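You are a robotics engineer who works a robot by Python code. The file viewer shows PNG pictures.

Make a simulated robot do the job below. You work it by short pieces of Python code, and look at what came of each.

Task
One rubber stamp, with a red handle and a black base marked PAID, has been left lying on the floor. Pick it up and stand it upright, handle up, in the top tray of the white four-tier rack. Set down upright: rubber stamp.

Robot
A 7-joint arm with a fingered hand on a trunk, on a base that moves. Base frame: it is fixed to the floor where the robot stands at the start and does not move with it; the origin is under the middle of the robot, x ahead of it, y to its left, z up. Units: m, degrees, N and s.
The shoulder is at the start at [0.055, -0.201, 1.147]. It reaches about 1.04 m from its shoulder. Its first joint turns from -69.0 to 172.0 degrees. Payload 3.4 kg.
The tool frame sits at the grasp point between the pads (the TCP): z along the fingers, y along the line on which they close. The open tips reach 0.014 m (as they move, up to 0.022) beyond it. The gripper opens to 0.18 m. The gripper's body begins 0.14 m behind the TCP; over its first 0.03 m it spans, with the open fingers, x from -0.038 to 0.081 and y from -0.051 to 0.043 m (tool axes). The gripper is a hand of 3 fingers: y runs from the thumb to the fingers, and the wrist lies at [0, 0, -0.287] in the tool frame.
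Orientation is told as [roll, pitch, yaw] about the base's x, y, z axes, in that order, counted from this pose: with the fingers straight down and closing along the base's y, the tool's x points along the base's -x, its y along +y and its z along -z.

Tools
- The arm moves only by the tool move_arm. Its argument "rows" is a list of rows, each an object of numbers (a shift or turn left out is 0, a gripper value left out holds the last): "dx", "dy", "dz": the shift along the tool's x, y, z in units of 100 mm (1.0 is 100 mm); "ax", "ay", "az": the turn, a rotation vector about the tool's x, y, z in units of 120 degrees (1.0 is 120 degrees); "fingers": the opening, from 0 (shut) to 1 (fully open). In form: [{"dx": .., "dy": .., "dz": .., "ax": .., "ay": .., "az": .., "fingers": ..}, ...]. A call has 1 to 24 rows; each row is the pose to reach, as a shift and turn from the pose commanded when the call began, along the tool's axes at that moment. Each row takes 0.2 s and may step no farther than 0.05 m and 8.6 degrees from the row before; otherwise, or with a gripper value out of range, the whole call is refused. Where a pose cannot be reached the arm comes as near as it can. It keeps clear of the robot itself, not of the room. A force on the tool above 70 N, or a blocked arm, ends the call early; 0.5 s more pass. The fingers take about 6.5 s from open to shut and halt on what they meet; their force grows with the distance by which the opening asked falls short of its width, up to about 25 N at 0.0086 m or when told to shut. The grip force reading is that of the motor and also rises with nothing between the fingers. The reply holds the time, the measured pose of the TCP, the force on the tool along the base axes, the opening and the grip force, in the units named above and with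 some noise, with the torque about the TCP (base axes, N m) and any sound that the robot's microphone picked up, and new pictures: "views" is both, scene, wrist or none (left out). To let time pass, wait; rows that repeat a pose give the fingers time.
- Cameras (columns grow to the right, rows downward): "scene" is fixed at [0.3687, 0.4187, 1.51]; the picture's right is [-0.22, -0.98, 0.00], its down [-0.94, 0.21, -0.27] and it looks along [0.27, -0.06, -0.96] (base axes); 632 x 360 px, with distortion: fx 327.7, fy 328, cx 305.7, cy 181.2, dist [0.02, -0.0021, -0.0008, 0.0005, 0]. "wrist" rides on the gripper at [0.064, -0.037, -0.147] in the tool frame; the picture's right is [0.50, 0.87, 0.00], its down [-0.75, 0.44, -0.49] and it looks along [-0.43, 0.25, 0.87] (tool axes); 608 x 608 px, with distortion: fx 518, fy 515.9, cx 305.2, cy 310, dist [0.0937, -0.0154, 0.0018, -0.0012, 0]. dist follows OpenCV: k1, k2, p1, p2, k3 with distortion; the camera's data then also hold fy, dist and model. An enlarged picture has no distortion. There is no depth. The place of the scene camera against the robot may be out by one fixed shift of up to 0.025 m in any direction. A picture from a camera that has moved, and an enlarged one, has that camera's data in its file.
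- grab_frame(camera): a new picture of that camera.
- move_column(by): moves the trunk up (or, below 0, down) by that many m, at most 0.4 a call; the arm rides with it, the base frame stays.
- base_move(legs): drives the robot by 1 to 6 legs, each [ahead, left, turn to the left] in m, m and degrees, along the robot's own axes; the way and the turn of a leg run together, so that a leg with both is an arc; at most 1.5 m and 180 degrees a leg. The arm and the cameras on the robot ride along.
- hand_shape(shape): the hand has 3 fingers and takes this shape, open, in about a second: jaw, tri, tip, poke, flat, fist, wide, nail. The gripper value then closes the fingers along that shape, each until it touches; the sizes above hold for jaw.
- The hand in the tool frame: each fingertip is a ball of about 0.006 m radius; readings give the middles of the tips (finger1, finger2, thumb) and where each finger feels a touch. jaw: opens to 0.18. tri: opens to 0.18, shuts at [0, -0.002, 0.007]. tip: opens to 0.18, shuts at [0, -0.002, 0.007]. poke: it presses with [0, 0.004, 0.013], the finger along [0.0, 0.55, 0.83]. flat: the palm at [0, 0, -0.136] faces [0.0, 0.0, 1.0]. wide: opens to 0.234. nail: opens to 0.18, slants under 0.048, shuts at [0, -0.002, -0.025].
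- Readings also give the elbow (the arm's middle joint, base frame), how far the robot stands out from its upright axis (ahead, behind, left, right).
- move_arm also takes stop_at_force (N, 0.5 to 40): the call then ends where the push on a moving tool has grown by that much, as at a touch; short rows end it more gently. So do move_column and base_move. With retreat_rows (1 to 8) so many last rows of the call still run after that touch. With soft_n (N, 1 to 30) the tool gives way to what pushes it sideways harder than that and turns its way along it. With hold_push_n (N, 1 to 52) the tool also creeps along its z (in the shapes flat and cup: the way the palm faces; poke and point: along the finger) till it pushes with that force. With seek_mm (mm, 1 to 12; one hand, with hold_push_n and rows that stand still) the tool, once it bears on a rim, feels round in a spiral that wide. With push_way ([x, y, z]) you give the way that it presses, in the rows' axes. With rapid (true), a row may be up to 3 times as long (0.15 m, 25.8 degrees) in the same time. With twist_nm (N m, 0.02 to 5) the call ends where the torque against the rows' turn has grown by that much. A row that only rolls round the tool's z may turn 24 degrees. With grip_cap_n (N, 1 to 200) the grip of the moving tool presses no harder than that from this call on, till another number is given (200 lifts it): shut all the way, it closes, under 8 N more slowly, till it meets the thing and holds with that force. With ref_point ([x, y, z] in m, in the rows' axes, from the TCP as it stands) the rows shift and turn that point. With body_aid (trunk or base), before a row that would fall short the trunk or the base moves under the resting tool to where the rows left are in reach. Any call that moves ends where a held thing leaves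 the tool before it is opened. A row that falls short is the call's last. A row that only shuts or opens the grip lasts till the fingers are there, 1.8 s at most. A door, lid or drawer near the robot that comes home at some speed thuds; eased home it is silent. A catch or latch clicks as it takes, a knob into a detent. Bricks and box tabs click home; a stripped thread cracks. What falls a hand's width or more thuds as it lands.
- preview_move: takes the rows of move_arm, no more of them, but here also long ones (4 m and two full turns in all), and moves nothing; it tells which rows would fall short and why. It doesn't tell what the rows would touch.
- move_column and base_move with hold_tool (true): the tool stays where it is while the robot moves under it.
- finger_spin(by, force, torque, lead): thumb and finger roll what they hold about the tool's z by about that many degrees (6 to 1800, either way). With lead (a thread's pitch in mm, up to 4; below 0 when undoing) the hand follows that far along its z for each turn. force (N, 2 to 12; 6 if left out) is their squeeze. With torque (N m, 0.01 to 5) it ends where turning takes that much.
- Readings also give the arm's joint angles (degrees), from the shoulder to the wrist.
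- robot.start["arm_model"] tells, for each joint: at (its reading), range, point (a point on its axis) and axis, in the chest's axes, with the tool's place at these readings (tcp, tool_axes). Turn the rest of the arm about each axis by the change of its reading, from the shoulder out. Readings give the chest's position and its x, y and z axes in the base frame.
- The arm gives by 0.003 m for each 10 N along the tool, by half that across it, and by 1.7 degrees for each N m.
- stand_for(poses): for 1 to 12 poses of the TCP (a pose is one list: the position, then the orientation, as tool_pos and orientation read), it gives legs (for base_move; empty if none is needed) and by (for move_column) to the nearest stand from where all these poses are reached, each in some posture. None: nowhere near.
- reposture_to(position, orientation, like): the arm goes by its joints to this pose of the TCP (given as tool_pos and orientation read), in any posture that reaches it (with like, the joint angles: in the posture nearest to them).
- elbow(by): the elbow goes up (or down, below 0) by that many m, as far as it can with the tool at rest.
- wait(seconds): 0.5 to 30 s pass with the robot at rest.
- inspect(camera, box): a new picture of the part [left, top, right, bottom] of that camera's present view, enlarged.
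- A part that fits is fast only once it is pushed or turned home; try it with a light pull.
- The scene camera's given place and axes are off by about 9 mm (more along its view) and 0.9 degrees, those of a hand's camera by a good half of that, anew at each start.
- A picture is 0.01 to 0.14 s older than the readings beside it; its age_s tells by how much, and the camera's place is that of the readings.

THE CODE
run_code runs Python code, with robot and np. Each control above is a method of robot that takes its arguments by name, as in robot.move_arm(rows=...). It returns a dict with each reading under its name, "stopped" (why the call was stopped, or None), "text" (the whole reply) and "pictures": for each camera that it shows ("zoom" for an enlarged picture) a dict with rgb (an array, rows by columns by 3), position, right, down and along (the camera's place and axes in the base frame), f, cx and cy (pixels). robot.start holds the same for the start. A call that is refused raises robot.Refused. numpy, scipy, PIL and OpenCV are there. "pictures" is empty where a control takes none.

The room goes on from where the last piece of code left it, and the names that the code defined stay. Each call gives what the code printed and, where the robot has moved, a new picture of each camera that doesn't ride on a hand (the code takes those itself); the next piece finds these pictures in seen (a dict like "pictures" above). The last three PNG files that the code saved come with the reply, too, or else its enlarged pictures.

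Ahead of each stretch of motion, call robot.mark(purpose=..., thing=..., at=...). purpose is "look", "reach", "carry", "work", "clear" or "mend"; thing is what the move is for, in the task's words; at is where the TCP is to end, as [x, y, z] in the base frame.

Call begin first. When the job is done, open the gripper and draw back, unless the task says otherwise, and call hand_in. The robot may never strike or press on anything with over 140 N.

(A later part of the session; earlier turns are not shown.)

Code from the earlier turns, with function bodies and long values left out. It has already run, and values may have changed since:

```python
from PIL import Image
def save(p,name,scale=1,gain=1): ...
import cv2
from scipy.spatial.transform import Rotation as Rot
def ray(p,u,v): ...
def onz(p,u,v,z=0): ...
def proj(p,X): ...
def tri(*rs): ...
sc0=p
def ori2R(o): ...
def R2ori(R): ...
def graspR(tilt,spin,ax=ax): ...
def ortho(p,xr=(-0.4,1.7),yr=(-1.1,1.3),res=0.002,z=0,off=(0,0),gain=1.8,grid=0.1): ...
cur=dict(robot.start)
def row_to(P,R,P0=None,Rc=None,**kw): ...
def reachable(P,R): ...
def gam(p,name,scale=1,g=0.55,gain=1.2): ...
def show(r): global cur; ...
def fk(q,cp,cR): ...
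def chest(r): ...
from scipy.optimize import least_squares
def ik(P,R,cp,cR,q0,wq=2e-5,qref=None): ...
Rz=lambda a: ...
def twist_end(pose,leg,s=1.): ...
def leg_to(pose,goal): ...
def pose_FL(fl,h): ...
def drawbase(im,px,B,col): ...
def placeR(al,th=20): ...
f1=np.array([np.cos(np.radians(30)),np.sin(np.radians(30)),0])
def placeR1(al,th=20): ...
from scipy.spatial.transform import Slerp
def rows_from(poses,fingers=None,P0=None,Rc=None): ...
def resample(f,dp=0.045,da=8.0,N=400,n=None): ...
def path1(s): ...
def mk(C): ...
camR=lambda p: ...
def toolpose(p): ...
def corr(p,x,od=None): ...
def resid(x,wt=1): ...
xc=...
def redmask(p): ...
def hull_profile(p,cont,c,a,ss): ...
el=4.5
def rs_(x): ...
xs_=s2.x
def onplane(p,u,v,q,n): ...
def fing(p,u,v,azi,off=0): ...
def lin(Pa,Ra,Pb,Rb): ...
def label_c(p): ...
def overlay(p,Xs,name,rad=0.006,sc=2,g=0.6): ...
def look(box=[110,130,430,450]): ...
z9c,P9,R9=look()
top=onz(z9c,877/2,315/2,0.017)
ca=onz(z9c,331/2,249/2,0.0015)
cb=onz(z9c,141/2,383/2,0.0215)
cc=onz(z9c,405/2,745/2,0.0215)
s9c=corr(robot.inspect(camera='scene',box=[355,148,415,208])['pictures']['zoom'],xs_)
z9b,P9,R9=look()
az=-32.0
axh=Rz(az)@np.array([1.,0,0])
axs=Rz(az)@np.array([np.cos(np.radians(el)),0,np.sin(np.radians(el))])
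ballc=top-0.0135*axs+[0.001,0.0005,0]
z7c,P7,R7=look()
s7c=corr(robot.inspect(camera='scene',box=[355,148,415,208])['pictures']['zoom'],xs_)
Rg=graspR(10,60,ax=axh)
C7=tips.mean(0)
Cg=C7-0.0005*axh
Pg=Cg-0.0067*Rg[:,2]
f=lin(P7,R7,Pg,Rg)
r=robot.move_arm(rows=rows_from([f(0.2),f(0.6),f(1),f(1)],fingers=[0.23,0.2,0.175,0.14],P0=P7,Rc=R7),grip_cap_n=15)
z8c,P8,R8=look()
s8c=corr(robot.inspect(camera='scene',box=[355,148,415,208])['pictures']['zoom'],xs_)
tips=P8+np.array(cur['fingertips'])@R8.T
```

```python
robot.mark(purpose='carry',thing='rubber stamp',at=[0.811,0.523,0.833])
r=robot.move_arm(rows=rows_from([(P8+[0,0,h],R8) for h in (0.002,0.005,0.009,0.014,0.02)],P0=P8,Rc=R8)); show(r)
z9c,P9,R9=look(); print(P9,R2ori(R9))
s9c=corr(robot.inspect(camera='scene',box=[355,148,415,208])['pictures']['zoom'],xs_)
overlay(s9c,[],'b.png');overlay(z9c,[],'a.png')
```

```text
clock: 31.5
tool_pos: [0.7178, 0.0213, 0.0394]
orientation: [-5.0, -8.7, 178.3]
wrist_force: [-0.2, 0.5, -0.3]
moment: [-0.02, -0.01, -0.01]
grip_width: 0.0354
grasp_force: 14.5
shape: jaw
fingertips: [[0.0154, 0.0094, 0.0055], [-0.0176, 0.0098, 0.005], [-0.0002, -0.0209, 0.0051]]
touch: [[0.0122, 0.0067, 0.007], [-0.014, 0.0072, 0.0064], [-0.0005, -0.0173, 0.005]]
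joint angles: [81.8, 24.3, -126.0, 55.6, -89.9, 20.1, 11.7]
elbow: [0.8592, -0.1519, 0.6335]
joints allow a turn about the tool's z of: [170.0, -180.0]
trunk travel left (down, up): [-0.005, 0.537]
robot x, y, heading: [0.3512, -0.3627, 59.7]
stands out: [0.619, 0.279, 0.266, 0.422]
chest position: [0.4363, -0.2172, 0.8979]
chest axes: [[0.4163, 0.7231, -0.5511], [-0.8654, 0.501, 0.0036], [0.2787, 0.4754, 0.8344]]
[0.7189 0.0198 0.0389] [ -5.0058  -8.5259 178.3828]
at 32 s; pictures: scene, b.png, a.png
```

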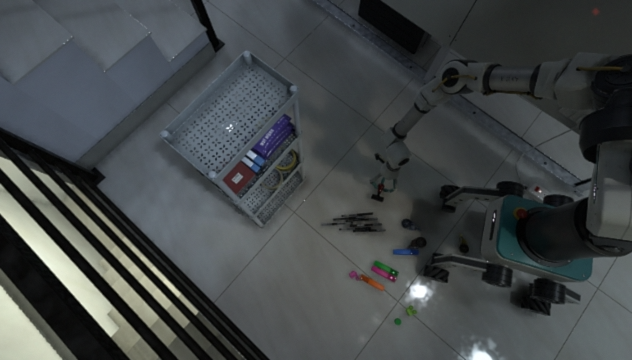

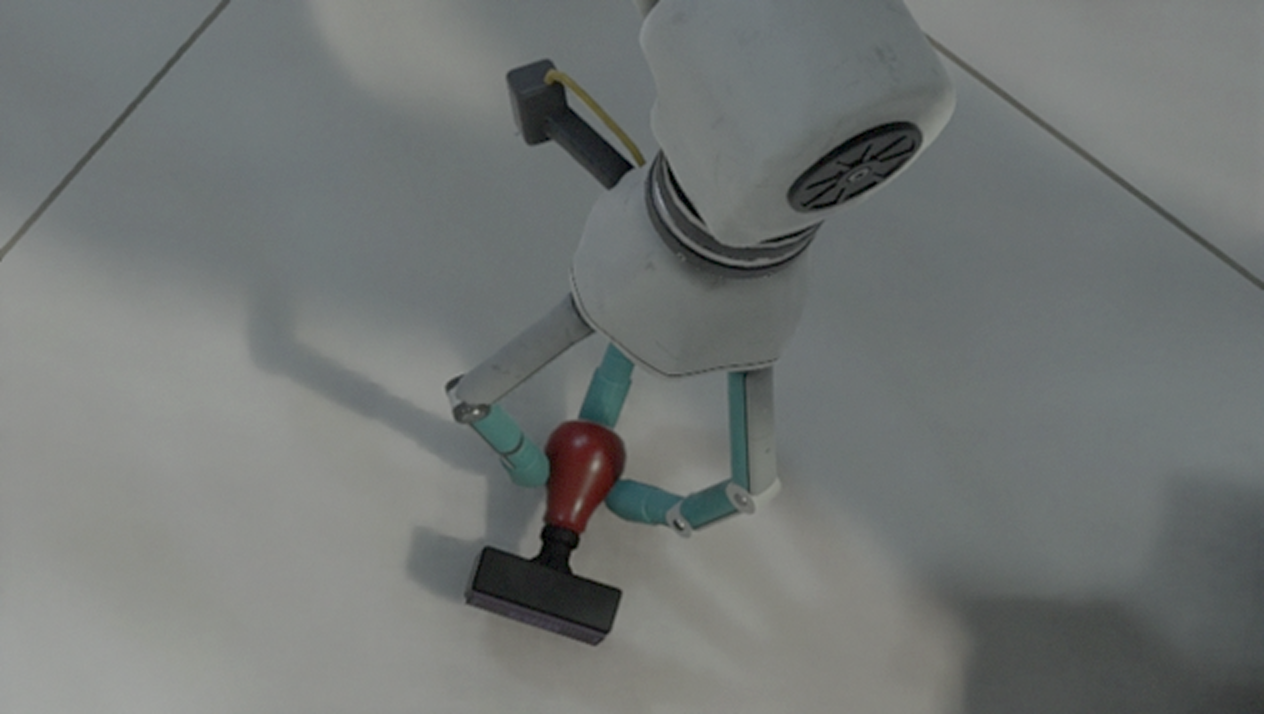

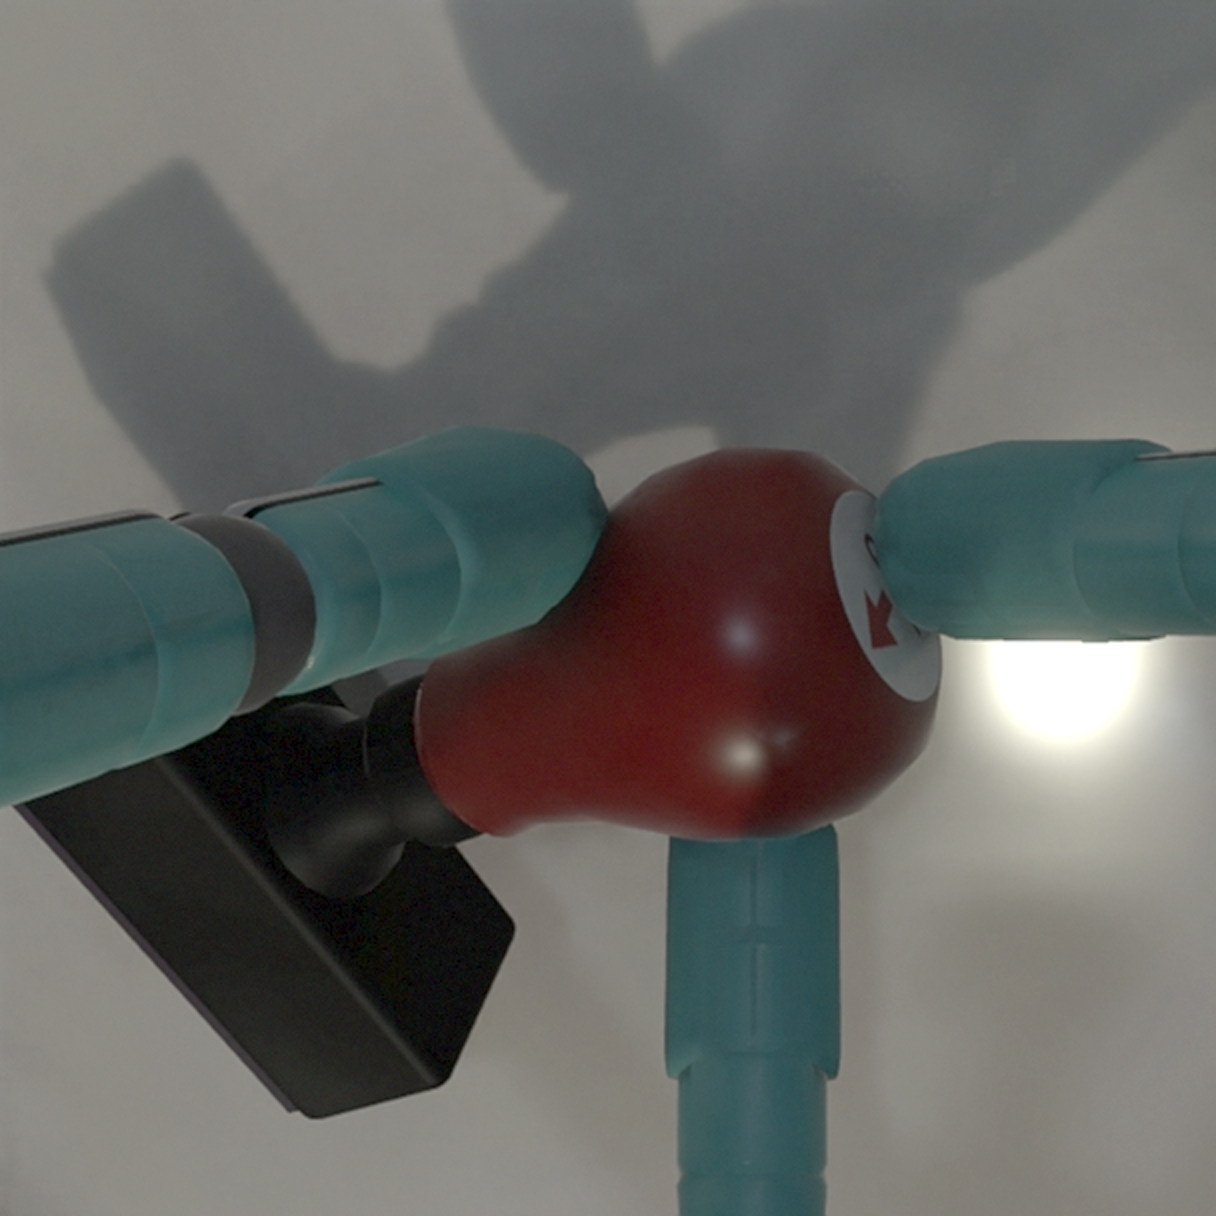

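```python
from scipy.interpolate import BSpline
Tc=np.array([0.811,0.530,0.763])
Rp=placeR1(90,16); Pab=np.array([0.811,0.524,0.905])
ctrl=np.array([P9,[0.72,0.02,0.2],[0.75,0.10,0.55],[0.76,0.17,0.90],[0.785,0.33,0.94],Pab])
bs=BSpline([0,0,0,0,1/3,2/3,1,1,1,1],ctrl,3)
sl=Slerp([0,1],Rot.from_matrix([R9,Rp]))
def carry(s):
    k=np.clip((s-0.015)/0.5,0,1); k=k*k*(3-2*k)*0.5+0.5*k
    return bs(s),sl(k).as_matrix()
cp,cR=chest(cur); q=np.array(cur['joint angles'])
U=np.array([0.791,0.612,0]);V=np.array([-0.612,0.791,0])
for s in np.linspace(0,1,16):
    P,R=carry(s); q,e=ik(P,R,cp,cR,q); ps=fk(q,cp,cR)[2]
    print(round(s,2),P,'u %.2f v %.2f'%(P@U,P@V),np.round(q),round(e,4),'elbow',ps[3].round(2),'wrist',ps[5].round(2))
poses=resample(carry,dp=0.04,da=7); print(len(poses))
print(robot.preview_move(rows=rows_from(poses[1::2]+[(Pab,Rp),(Pab-[0,0,0.075],Rp)],P0=P9,Rc=R9))['text'])
```

```text
0.0 [0.7189 0.0198 0.0389] u 0.58 v -0.42 [  81.   24. -126.   55.  -89.   20.   11.] 0.0 elbow [ 0.86 -0.15  0.63] wrist [ 0.76 -0.01  0.32]
0.07 [0.7211 0.0243 0.1369] u 0.59 v -0.42 [  90.   34. -119.   83. -126.   36.   39.] 0.0 elbow [ 0.92 -0.16  0.69] wrist [ 0.74 -0.01  0.42]
0.13 [0.7256 0.0361 0.2361] u 0.60 v -0.42 [  98.   38. -118.  105. -143.   54.   46.] 0.0 elbow [ 0.95 -0.17  0.74] wrist [ 0.7  -0.03  0.51]
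0.2 [0.7316 0.0527 0.3346] u 0.61 v -0.41 [ 107.   39. -120.  123. -154.   70.   43.] 0.0 elbow [ 0.96 -0.16  0.78] wrist [ 0.67 -0.06  0.59]
0.27 [0.7381 0.0721 0.4302] u 0.63 v -0.39 [ 116.   39. -124.  137. -163.   82.   34.] 0.0 elbow [ 0.96 -0.15  0.83] wrist [ 0.66 -0.09  0.65]
0.33 [0.7442 0.0917 0.5208] u 0.64 v -0.38 [ 141.   10. -147.  144. -164.   88.   55.] 0.0145 elbow [ 0.85 -0.01  0.98] wrist [ 0.66 -0.11  0.69]
0.4 [0.749  0.11   0.6047] u 0.66 v -0.37 [ 150.    3. -147.  144. -164.   90.   45.] 0.0609 elbow [0.8  0.   1.04] wrist [ 0.65 -0.09  0.72]
0.47 [0.753  0.128  0.6806] u 0.67 v -0.36 [  23.    5.   17.  144. -133.   72. -140.] 0.0163 elbow [ 0.63 -0.36  0.51] wrist [ 0.75 -0.14  0.76]
0.53 [0.7566 0.1476 0.7477] u 0.69 v -0.35 [  36.   25.   11.  144. -129.   71. -124.] 0.0091 elbow [ 0.79 -0.35  0.54] wrist [ 0.77 -0.12  0.82]
0.6 [0.7603 0.1704 0.805 ] u 0.71 v -0.33 [  53.   25.    7.  144. -131.   83. -115.] 0.0 elbow [ 0.83 -0.26  0.57] wrist [ 0.76 -0.11  0.88]
0.67 [0.7646 0.1983 0.8517] u 0.73 v -0.31 [  65.   23.    3.  139. -132.   89. -112.] 0.0 elbow [ 0.86 -0.2   0.61] wrist [ 0.76 -0.08  0.93]
0.73 [0.77   0.2334 0.8868] u 0.75 v -0.29 [  74.   21.   -1.  133. -135.   92. -112.] 0.0 elbow [ 0.86 -0.15  0.64] wrist [ 0.77 -0.04  0.97]
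0.8 [0.7769 0.2794 0.91  ] u 0.79 v -0.25 [  80.   18.   -4.  125. -138.   90. -113.] 0.0 elbow [ 0.86 -0.11  0.66] wrist [0.78 0.   0.99]
0.87 [0.7857 0.3404 0.921 ] u 0.83 v -0.21 [  85.   15.   -8.  115. -141.   85. -117.] 0.0 elbow [ 0.85 -0.08  0.68] wrist [0.79 0.06 1.  ]
0.93 [0.7969 0.4206 0.9195] u 0.89 v -0.16 [  89.   10.  -11.  100. -145.   77. -121.] 0.0 elbow [ 0.84 -0.05  0.7 ] wrist [0.8  0.14 1.  ]
1.0 [0.811 0.524 0.905] u 0.96 v -0.08 [  95.    4.  -13.   78. -147.   64. -129.] 0.0 elbow [ 0.81 -0.01  0.73] wrist [0.81 0.25 0.98]
34
would fall short: row 7, 8, 9, 10, 11, 12, 13, 14, 15 (row 7: joint 3, 4, 5 at its end (1 is at the shoulder); short by 0.008 m and 2.0 degrees; another posture of the arm reaches the last pose; with body_aid the robot looks for a place from which the rows are in reach)
fingertips at the last pose, as now bent (base frame): [[0.811, 0.536, 0.845], [0.828, 0.528, 0.819], [0.793, 0.528, 0.819]]
at 32 s; pictures: scene
```

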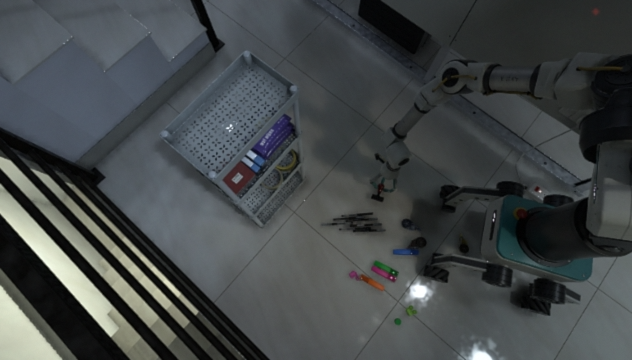

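```python
Rp=placeR1(95,16)
sl=Slerp([0,1],Rot.from_matrix([R9,Rp]))
ctrl=np.array([P9,[0.74,0.03,0.17],[0.85,0.14,0.45],[0.88,0.17,0.90],[0.85,0.33,0.95],Pab])
bs=BSpline([0,0,0,0,1/3,2/3,1,1,1,1],ctrl,3)
def carry(s):
    k=np.clip((s-0.015)/0.75,0,1); k=k*k*(3-2*k)*0.4+0.6*k
    return bs(s),sl(k).as_matrix()
q=np.array(cur['joint angles'])
for s in np.linspace(0,1,16):
    P,R=carry(s); q,e=ik(P,R,cp,cR,q); ps=fk(q,cp,cR)[2]
    print(round(s,2),P,'u %.2f v %.2f'%(P@U,P@V),np.round(q),round(e,4),'elbow',ps[3].round(2),'wrist',ps[5].round(2))
poses=resample(carry,dp=0.04,da=7); print(len(poses))
print(robot.preview_move(rows=rows_from(poses[1::2]+[(Pab,Rp),(Pab-[0,0,0.075],Rp)],P0=P9,Rc=R9))['text'])
```

```text
0.0 [0.7189 0.0198 0.0389] u 0.58 v -0.42 [  81.   24. -126.   55.  -89.   20.   11.] 0.0 elbow [ 0.86 -0.15  0.63] wrist [ 0.76 -0.01  0.32]
0.07 [0.7352 0.0307 0.1186] u 0.60 v -0.43 [  91.   31. -124.   76. -116.   29.   33.] 0.0 elbow [ 0.91 -0.15  0.69] wrist [ 0.76 -0.    0.4 ]
0.13 [0.7569 0.0492 0.2002] u 0.63 v -0.42 [ 100.   37. -122.   92. -129.   40.   39.] 0.0 elbow [ 0.94 -0.16  0.74] wrist [ 0.76 -0.    0.48]
0.2 [0.7813 0.072  0.2836] u 0.66 v -0.42 [ 109.   41. -123.  105. -136.   49.   38.] 0.0 elbow [ 0.97 -0.17  0.8 ] wrist [ 0.75 -0.01  0.56]
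0.27 [0.8058 0.0958 0.3686] u 0.70 v -0.42 [ 119.   45. -124.  116. -140.   55.   32.] 0.0 elbow [ 0.98 -0.18  0.85] wrist [ 0.76 -0.01  0.63]
0.33 [0.8275 0.1175 0.455 ] u 0.73 v -0.41 [ 130.   50. -125.  124. -143.   58.   23.] 0.0 elbow [ 0.99 -0.21  0.9 ] wrist [ 0.76 -0.03  0.69]
0.4 [0.8444 0.1348 0.5421] u 0.75 v -0.41 [ 141.   55. -127.  131. -144.   58.   12.] 0.0 elbow [ 1.   -0.25  0.94] wrist [ 0.77 -0.04  0.76]
0.47 [0.8563 0.1494 0.6271] u 0.77 v -0.41 [ 154.   61. -130.  135. -143.   53.   -3.] 0.0 elbow [ 0.99 -0.31  0.97] wrist [ 0.79 -0.06  0.81]
0.53 [0.8639 0.1641 0.7068] u 0.78 v -0.40 [ 166.   67. -133.  135. -138.   45.  -21.] 0.0 elbow [ 0.99 -0.36  0.99] wrist [ 0.81 -0.07  0.86]
0.6 [0.8674 0.1817 0.778 ] u 0.80 v -0.39 [ 170.   73. -130.  131. -128.   37.  -45.] 0.0 elbow [ 0.98 -0.39  0.97] wrist [ 0.83 -0.07  0.9 ]
0.67 [0.8675 0.205  0.8375] u 0.81 v -0.37 [ 170.   74. -127.  125. -115.   29.  -68.] 0.0 elbow [ 0.98 -0.4   0.97] wrist [ 0.86 -0.06  0.94]
0.73 [0.8644 0.2368 0.8824] u 0.83 v -0.34 [ 170.   70. -127.  117. -101.   20.  -88.] 0.0 elbow [ 0.98 -0.38  0.99] wrist [ 0.88 -0.04  0.97]
0.8 [0.8578 0.2809 0.912 ] u 0.85 v -0.30 [ 167.   63. -125.  110.  -93.   16.  -97.] 0.0 elbow [ 0.98 -0.34  1.01] wrist [0.88 0.01 0.99]
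0.87 [0.847  0.3409 0.9259] u 0.88 v -0.25 [ 164.   53. -123.  102.  -93.   14.  -93.] 0.0 elbow [ 0.97 -0.27  1.04] wrist [0.87 0.07 1.01]
0.93 [0.8316 0.4206 0.9237] u 0.92 v -0.18 [ 158.   41. -121.   90.  -90.   12.  -93.] 0.0 elbow [ 0.95 -0.2   1.05] wrist [0.86 0.15 1.  ]
1.0 [0.811 0.524 0.905] u 0.96 v -0.08 [ 145.   28. -112.   71.  -81.   13. -107.] 0.0 elbow [ 0.92 -0.1   1.01] wrist [0.84 0.25 0.98]
31
every row is in reach
fingertips at the last pose, as now bent (base frame): [[0.81, 0.536, 0.845], [0.828, 0.53, 0.819], [0.792, 0.526, 0.819]]
at 32 s; pictures: scene
```

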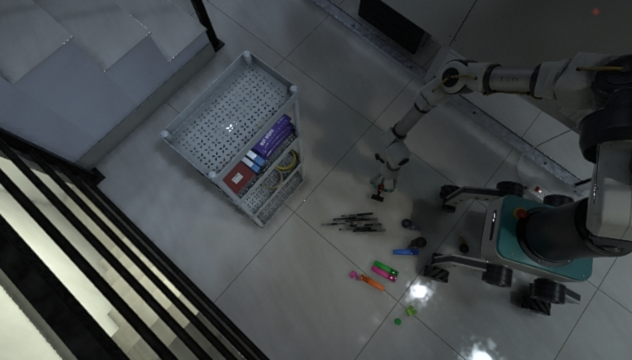

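```python
sc0c=corr(sc0,xs_)
wa=onz(sc0c,853/2,168/2,0.02); wb=onz(sc0c,1160/2,388/2,0.02); wd=(wa-wb)/np.linalg.norm(wa-wb); wn=np.array([-wd[1],wd[0],0]); print(wa,wb,wn)
Rp=placeR1(92,16)
sl=Slerp([0,1],Rot.from_matrix([R9,Rp]))
ctrl=np.array([P9,[0.72,0.04,0.17],[0.69,0.22,0.45],[0.67,0.32,0.90],[0.72,0.42,0.96],Pab])
bs=BSpline([0,0,0,0,1/3,2/3,1,1,1,1],ctrl,3)
q=np.array(cur['joint angles'])
for s in np.linspace(0,1,16):
    P,R=carry(s); q,e=ik(P,R,cp,cR,q); ps=fk(q,cp,cR)[2]
    S,E,W=ps[1],ps[3],ps[5]; d=(W-S)/np.linalg.norm(W-S); c=S+d*((E-S)@d); rr=np.linalg.norm(E-c)
    worst=(c-wa)@wn-rr*np.sqrt(1-(d@wn)**2)
    print(round(s,2),P,'u %.2f v %.2f'%(P@U,P@V),np.round(q),round(e,4),'elbow',ps[3].round(2),'wall gap worst %.2f'%worst)
poses=resample(carry,dp=0.04,da=7); print(len(poses))
print(robot.preview_move(rows=rows_from(poses[1::2]+[(Pab,Rp),(Pab-[0,0,0.075],Rp)],P0=P9,Rc=R9))['text'])
```

```text
[ 1.195  -0.3621  0.02  ] [ 0.4847 -0.8472  0.02  ] [-0.5639  0.8258  0.    ]
0.0 [0.7189 0.0198 0.0389] u 0.58 v -0.42 [  81.   24. -126.   55.  -89.   20.   11.] 0.0 elbow [ 0.86 -0.15  0.63] wall gap worst 0.29
0.07 [0.7178 0.0395 0.1186] u 0.59 v -0.41 [  91.   29. -123.   75. -117.   31.   35.] 0.0 elbow [ 0.9  -0.14  0.69] wall gap worst 0.26
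0.13 [0.7138 0.0713 0.2002] u 0.61 v -0.38 [  99.   31. -121.   91. -130.   44.   44.] 0.0 elbow [ 0.92 -0.13  0.73] wall gap worst 0.25
0.2 [0.7079 0.1103 0.2836] u 0.63 v -0.35 [ 108.   30. -121.  103. -135.   55.   45.] 0.0 elbow [ 0.93 -0.1   0.78] wall gap worst 0.26
0.27 [0.701  0.1521 0.3686] u 0.65 v -0.31 [ 117.   26. -120.  111. -136.   64.   43.] 0.0 elbow [ 0.92 -0.07  0.83] wall gap worst 0.29
0.33 [0.6942 0.1917 0.455 ] u 0.67 v -0.27 [ 126.   23. -119.  117. -136.   70.   37.] 0.0 elbow [ 0.91 -0.05  0.89] wall gap worst 0.32
0.4 [0.6883 0.2256 0.5421] u 0.68 v -0.24 [ 135.   21. -117.  121. -136.   73.   30.] 0.0 elbow [ 0.9  -0.05  0.95] wall gap worst 0.35
0.47 [0.6839 0.2544 0.6272] u 0.70 v -0.22 [ 145.   21. -116.  125. -136.   73.   21.] 0.0 elbow [ 0.89 -0.06  1.01] wall gap worst 0.36
0.53 [0.6817 0.28   0.7074] u 0.71 v -0.20 [ 154.   23. -116.  126. -137.   68.   11.] 0.0 elbow [ 0.88 -0.09  1.06] wall gap worst 0.36
0.6 [0.6821 0.304  0.7793] u 0.73 v -0.18 [ 161.   25. -116.  126. -138.   60.    0.] 0.0 elbow [ 0.88 -0.12  1.1 ] wall gap worst 0.34
0.67 [0.6858 0.3283 0.84  ] u 0.74 v -0.16 [ 167.   28. -119.  123. -139.   49.  -10.] 0.0 elbow [ 0.89 -0.16  1.12] wall gap worst 0.31
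0.73 [0.6936 0.3547 0.8866] u 0.77 v -0.14 [ 170.   30. -120.  118. -140.   39.  -20.] 0.0 elbow [ 0.89 -0.18  1.13] wall gap worst 0.30
0.8 [0.7076 0.3853 0.9176] u 0.80 v -0.13 [ 170.   30. -121.  110. -136.   31.  -29.] 0.0 elbow [ 0.89 -0.18  1.13] wall gap worst 0.30
0.87 [0.7303 0.4222 0.9318] u 0.84 v -0.11 [ 170.   27. -124.  101. -130.   24.  -34.] 0.0 elbow [ 0.88 -0.16  1.13] wall gap worst 0.32
0.93 [0.7639 0.4677 0.928 ] u 0.89 v -0.10 [ 169.   22. -130.   89. -127.   14.  -36.] 0.0 elbow [ 0.86 -0.13  1.13] wall gap worst 0.34
1.0 [0.811 0.524 0.905] u 0.96 v -0.08 [ 165.   14. -140.   74. -126.    2.  -32.] 0.0 elbow [ 0.83 -0.08  1.12] wall gap worst 0.37
29
every row is in reach
fingertips at the last pose, as now bent (base frame): [[0.811, 0.536, 0.845], [0.828, 0.529, 0.819], [0.793, 0.527, 0.819]]
at 32 s; pictures: scene
```

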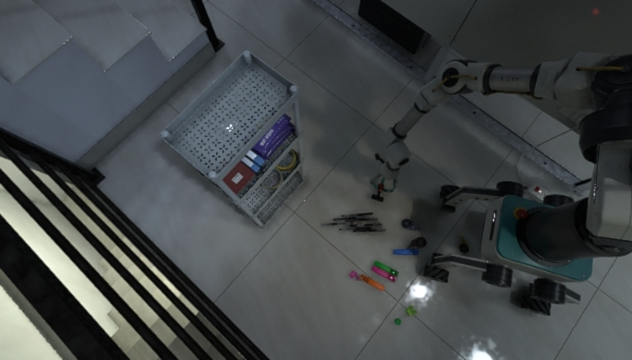

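```python
Rp=placeR1(80,16)
sl=Slerp([0,1],Rot.from_matrix([R9,Rp]))
q=np.array(cur['joint angles'])
for s in np.linspace(0,1,16):
    P,R=carry(s); q,e=ik(P,R,cp,cR,q)
    if round(s*15)%3==0: print(np.round(q),round(e,4))
poses=resample(carry,dp=0.04,da=7); print(len(poses))
tx=robot.preview_move(rows=rows_from(poses[1::2]+[(Pab,Rp),(Pab-[0,0,0.075],Rp)],P0=P9,Rc=R9))['text']; print(tx)
if 'every row' in tx:
    ssA=[0.008,0.026,0.052,0.08,0.11,0.14,0.17,0.2,0.225,0.24]
    r=robot.move_arm(rows=rows_from([carry(s) for s in ssA],P0=P9,Rc=R9)); show(r)
    z10c,P10,R10=look(); print(P10,R2ori(R10),carry(0.24)[0]); overlay(z10c,[],'a.png')
```

```text
[  81.   24. -126.   55.  -89.   20.   11.] 0.0
[ 109.   28. -122.  101. -132.   56.   46.] 0.0
[ 136.   16. -117.  117. -130.   77.   33.] 0.0
[ 161.   18. -114.  122. -131.   71.    4.] 0.0
[ 170.   24. -117.  111. -134.   48.  -22.] 0.0
[ 160.   17. -125.   78. -127.   26.  -38.] 0.0
29
every row is in reach
fingertips at the last pose, as now bent (base frame): [[0.813, 0.536, 0.845], [0.828, 0.525, 0.819], [0.793, 0.531, 0.819]]
clock: 34.9
tool_pos: [0.7031, 0.1359, 0.3376]
orientation: [-11.0, 16.1, -157.9]
wrist_force: [0.1, -0.4, -0.9]
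moment: [-0.01, 0.0, 0.0]
grip_width: 0.0357
grasp_force: 15.1
shape: jaw
fingertips: [[0.0154, 0.0094, 0.0055], [-0.0171, 0.0091, 0.0055], [-0.0002, -0.0209, 0.0051]]
touch: [[0.013, 0.007, 0.0058], [-0.0146, 0.0068, 0.0069], [-0.001, -0.0171, 0.0059]]
joint angles: [114.9, 25.4, -120.8, 107.0, -131.8, 62.8, 46.1]
elbow: [0.9134, -0.0733, 0.8207]
joints allow a turn about the tool's z of: [180.0, -240.0]
trunk travel left (down, up): [-0.005, 0.537]
robot x, y, heading: [0.3513, -0.3627, 59.7]
stands out: [0.644, 0.278, 0.266, 0.421]
chest position: [0.4359, -0.2171, 0.8976]
chest axes: [[0.4161, 0.7222, -0.5526], [-0.8655, 0.501, 0.0031], [0.279, 0.4769, 0.8335]]
[0.7024 0.1331 0.3376] [ -11.1427   16.0886 -158.069 ] [0.7038 0.1354 0.3345]
at 35 s; pictures: scene, a.png
```

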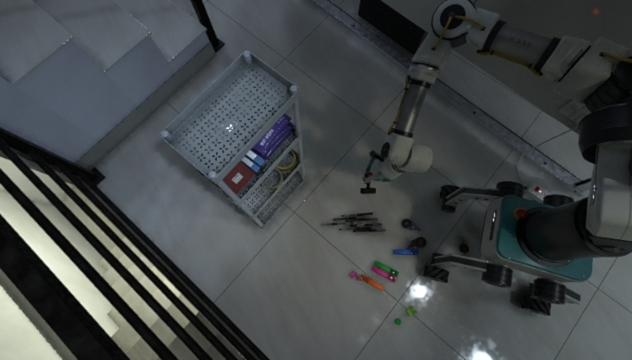

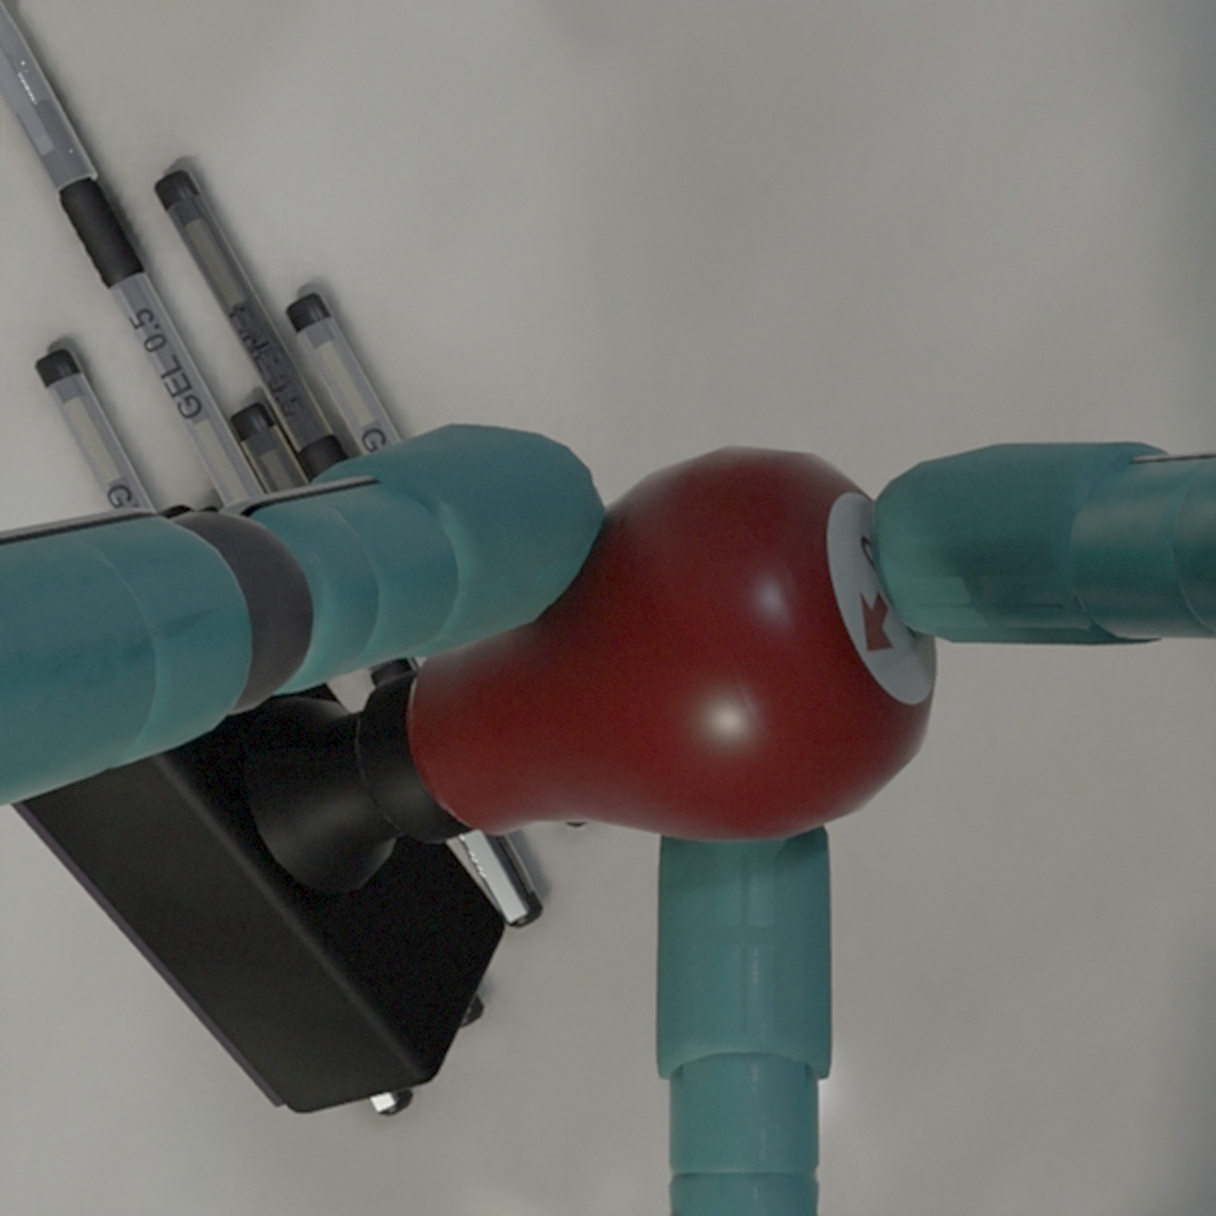

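```python
ss=np.linspace(0.24,1,400); pp=[carry(s) for s in ss]; c=[0]
for a_,b_ in zip(pp[:-1],pp[1:]):
    c.append(c[-1]+max(np.linalg.norm(a_[0]-b_[0])/0.05,np.degrees(Rot.from_matrix(a_[1].T@b_[1]).magnitude())/8.6))
wts=np.array([0.35,0.7]+[1]*19+[0.8,0.5,0.25]); print(c[-1]/wts.sum())
ssB=np.interp(np.cumsum(wts)/wts.sum()*c[-1],c,ss)
r=robot.move_arm(rows=rows_from([carry(s) for s in ssB],P0=P10,Rc=R10)); show(r)
z11c,P11,R11=look(); print(P11,R2ori(R11),R2ori(Rp)); overlay(z11c,[],'a.png',g=0.7)
w11=corr(robot.grab_frame(camera='wrist')['pictures']['wrist'],xc); gam(w11,'w.png',scale=2,g=0.7)
s11c=corr(robot.inspect(camera='scene',box=[155,45,305,190])['pictures']['zoom'],xs_); gam(s11c,'b.png',scale=2,g=0.7)
```

```text
0.7618342437740359
clock: 41.1
tool_pos: [0.8104, 0.5288, 0.9013]
orientation: [60.1, 56.0, -35.4]
wrist_force: [-0.9, -0.5, -0.3]
moment: [0.02, 0.0, -0.02]
grip_width: 0.0357
grasp_force: 14.5
shape: jaw
fingertips: [[0.0154, 0.0094, 0.0055], [-0.0161, 0.0086, 0.0051], [-0.0002, -0.0209, 0.0051]]
touch: [[0.0118, 0.0076, 0.0054], [-0.014, 0.0068, 0.0057], [-0.0014, -0.0164, 0.0065]]
joint angles: [144.4, 24.2, -100.5, 78.2, -130.0, 37.2, -57.4]
elbow: [0.8963, -0.0766, 1.0172]
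joints allow a turn about the tool's z of: [290.0, -170.0]
trunk travel left (down, up): [-0.005, 0.537]
robot x, y, heading: [0.3513, -0.3627, 59.7]
stands out: [1.021, 0.278, 0.266, 0.412]
chest position: [0.4367, -0.2173, 0.8991]
chest axes: [[0.4167, 0.7232, -0.5507], [-0.8654, 0.501, 0.003], [0.2781, 0.4754, 0.8347]]
[0.8099 0.5265 0.9016] [ 60.2334  56.1955 -35.3192] [ 60.1661  56.354  -35.5206]
at 41 s; pictures: scene, a.png, w.png, b.png
```

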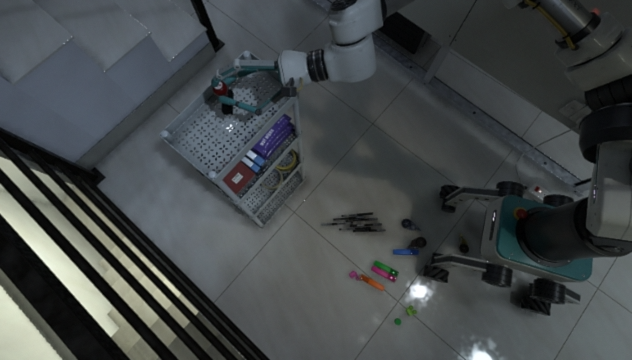

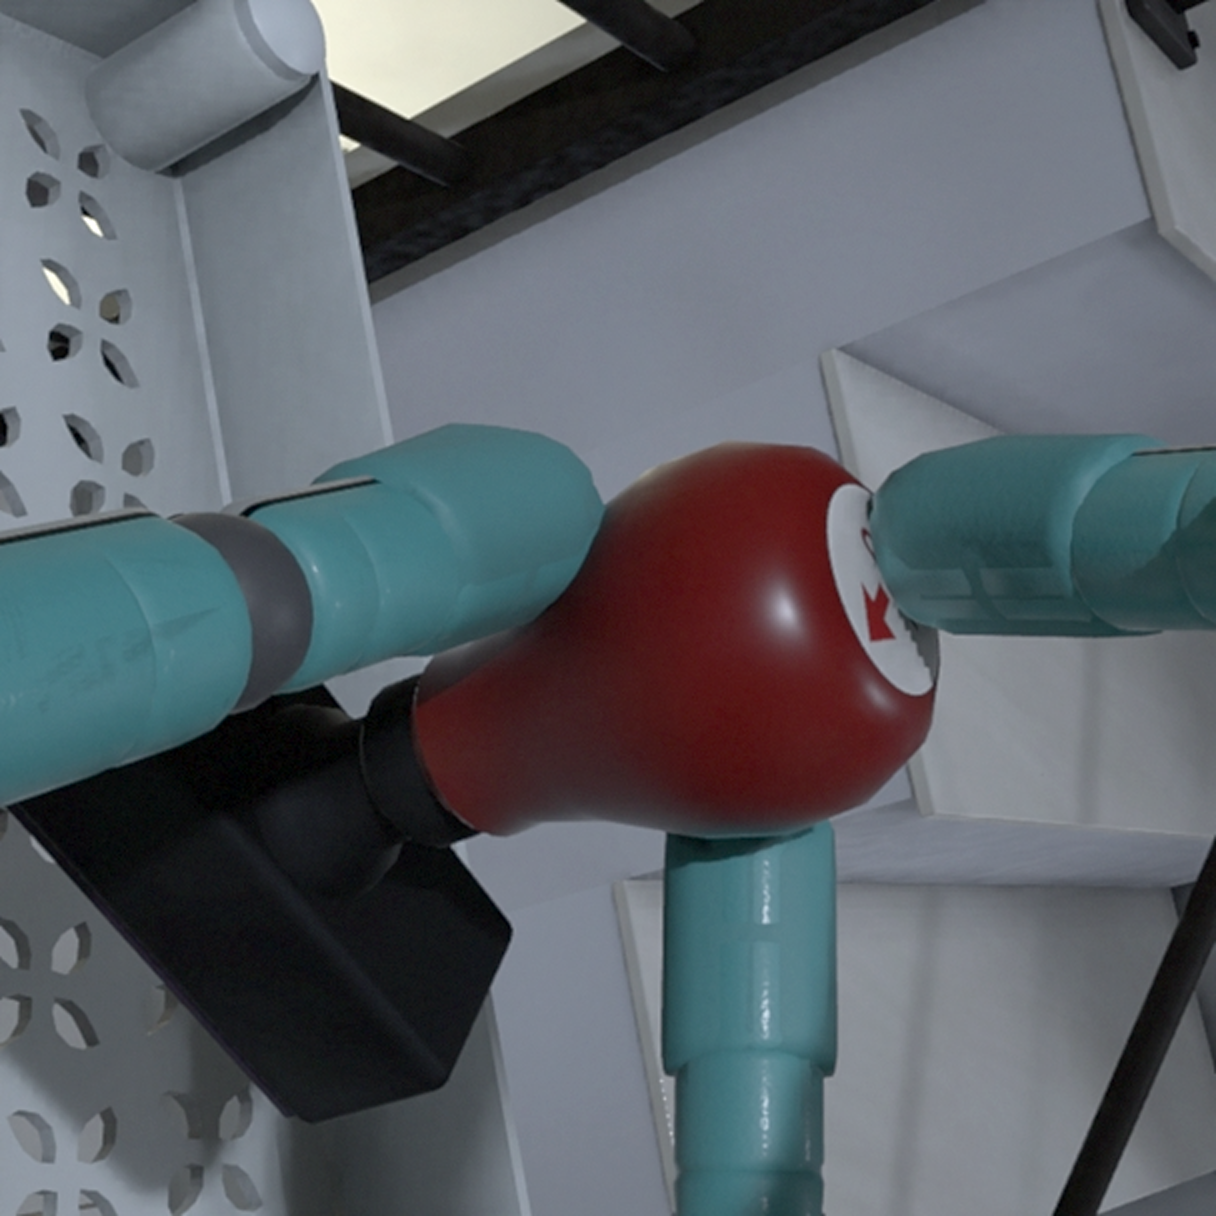

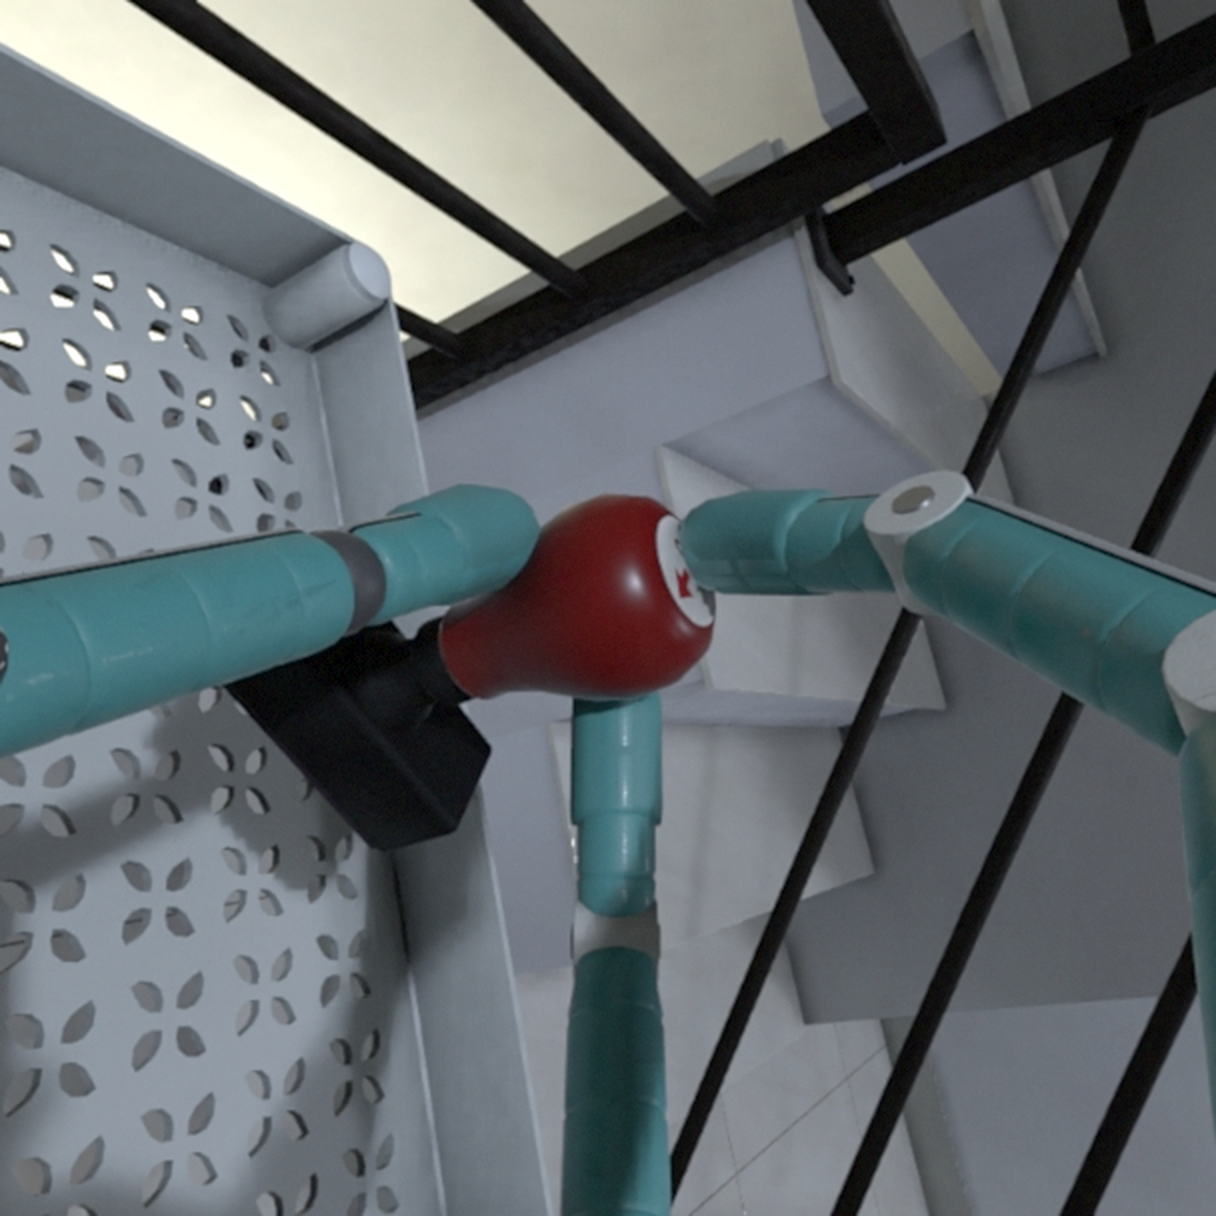

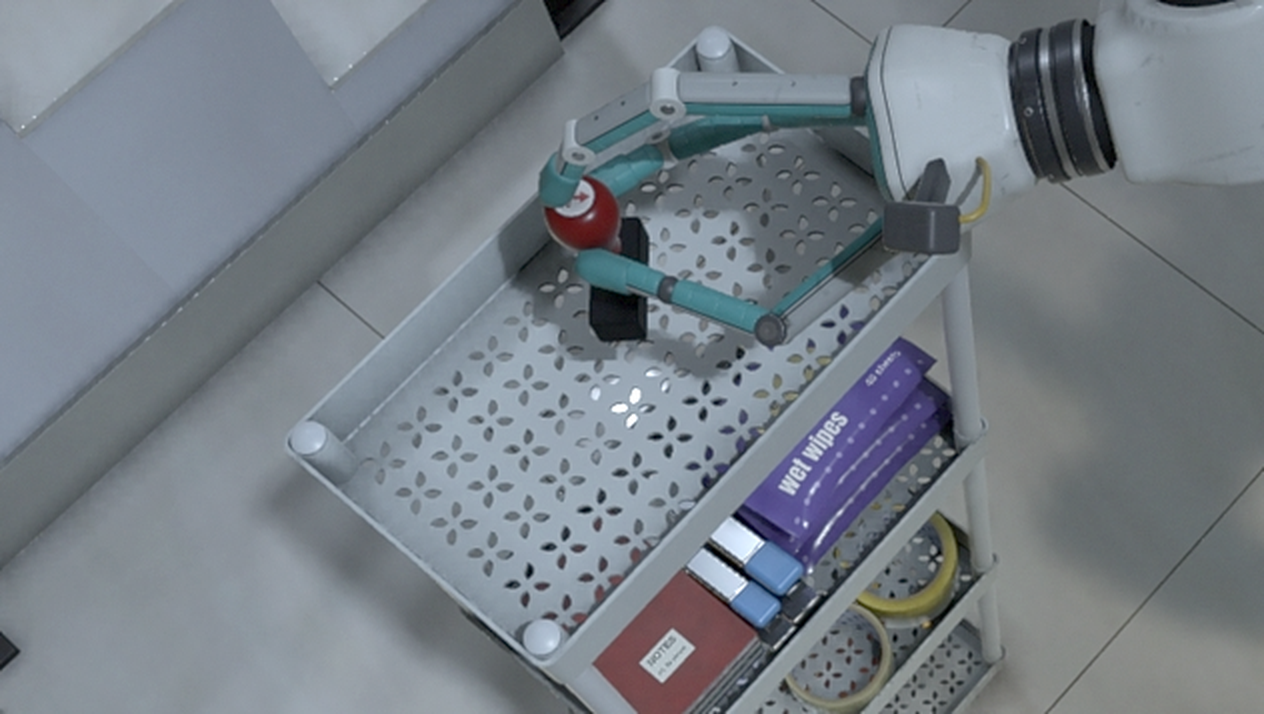

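```python
sz=corr(robot.inspect(camera='scene',box=[195,66,255,126])['pictures']['zoom'],xs_)
print('post top',tri(ray(s11c,309/2,437/2),ray(w11,369/2,273/2)))
print('post foot',tri(ray(s11c,339/2,466/2),ray(w11,288/2,317/2)))
Xb,e=tri(ray(s11c,583/2,213/2),ray(z11c,751/2,640/2)); print('ball',Xb,e,R11.T@(Xb-P11))
# rigid model from the picture on the floor, refitted to the picture in the hand
pf=[((875,667),0.0232),((860,507),0.0185),((921,719),0.015),((758,655),0.0158),((520,925),0.0018),((447,1080),0.0228),((317,1108),0.0218),((296,1103),0.0208)]
ph=[(871,641),(848,484),(918,695),(751,640),(511,932),(443,1085),(311,1119),(289,1114)]
M=np.array([onz(z7c,u/2,v/2,z) for (u,v),z in pf]); M0=M-M[3]
ax0=Rz(-32)@np.array([np.cos(np.radians(3.8)),0,np.sin(np.radians(3.8))]); lat0=Rz(-32)@np.array([0,1.,0])
Eend=onz(z7c,0,768/2,0.0208)-M[3]
Rinit=R11@R8.T
def rr_(x):
    Rm=Rot.from_rotvec(x[3:]).as_matrix()@Rinit
    o=(proj(z11c,x[:3]+M0@Rm.T)*2-np.array(ph)).ravel()
    e_=proj(z11c,x[:3]+Rm@Eend)[0]*2; a_=np.array([289,1114.]); b_=np.array([8,806.]); d_=(b_-a_)/np.linalg.norm(b_-a_)
    return np.r_[o,d_[0]*(e_-a_)[1]-d_[1]*(e_-a_)[0]]
s3=least_squares(rr_,np.r_[Xb,0,0,0],x_scale=0.01); Rm=Rot.from_rotvec(s3.x[3:]).as_matrix()@Rinit
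print(s3.x,s3.fun.round(1)); A=Rm@ax0; L=Rm@lat0; print('axis',A,'long',L)
def wire(p,c,A,L,name):
    N=np.cross(A,L); im=cv2.resize(np.clip((p['rgb']/255.)**0.5*280,0,255).astype(np.uint8),None,fx=2,fy=2,interpolation=cv2.INTER_CUBIC)
    P2=lambda X:np.round(proj(p,X)*2+.5).astype(np.int32)
    lv=[np.array([c+A*h+L*0.0285*i+N*0.0115*j for i,j in((1,1),(1,-1),(-1,-1),(-1,1))]) for h in(-0.049,-0.066)]
    for l_ in lv: cv2.polylines(im,[P2(l_)],True,(255,255,0),1)
    for k in range(4): cv2.polylines(im,[P2(np.array([lv[0][k],lv[1][k]]))],False,(255,255,0),1)
    th=np.linspace(0,2*np.pi,40)
    for h,r_ in((0.0135,0.0087),(0,0.0158),(-0.029,0.0087)): cv2.polylines(im,[P2(c+A*h+r_*(np.outer(np.cos(th),L)+np.outer(np.sin(th),N)))],True,(0,255,0),1)
    Image.fromarray(im).save(name)
wire(z11c,s3.x[:3],A,L,'a.png')
o,r_=ray(s11c,583/2,213/2); wire(sz,o+r_*((s3.x[:3]-o)@r_),A,L,'b.png')
```

```text
post top (array([0.7895, 0.697 , 0.7939]), [0.0007683129858086665, 0.000768312985808769])
post foot (array([0.7885, 0.6962, 0.7602]), [0.0010433024329980656, 0.0010433024329979113])
ball [0.8081 0.528  0.9023] [8.232249302073797e-05, 8.232249302084732e-05] [ 0.0019 -0.0012  0.0009]
[ 0.8107  0.5318  0.8999 -0.0049 -0.0147 -0.0031] [-0.8  1.3  3.1 -2.  -3.2  3.  -0.6 -2.   0.1 -2.3  0.6 -0.3  0.2  0.7
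  0.5  1.8  0.1]
axis [-0.0102  0.0445  0.999 ] long [-0.9846  0.1738 -0.0178]
at 41 s; pictures: a.png, b.png
```

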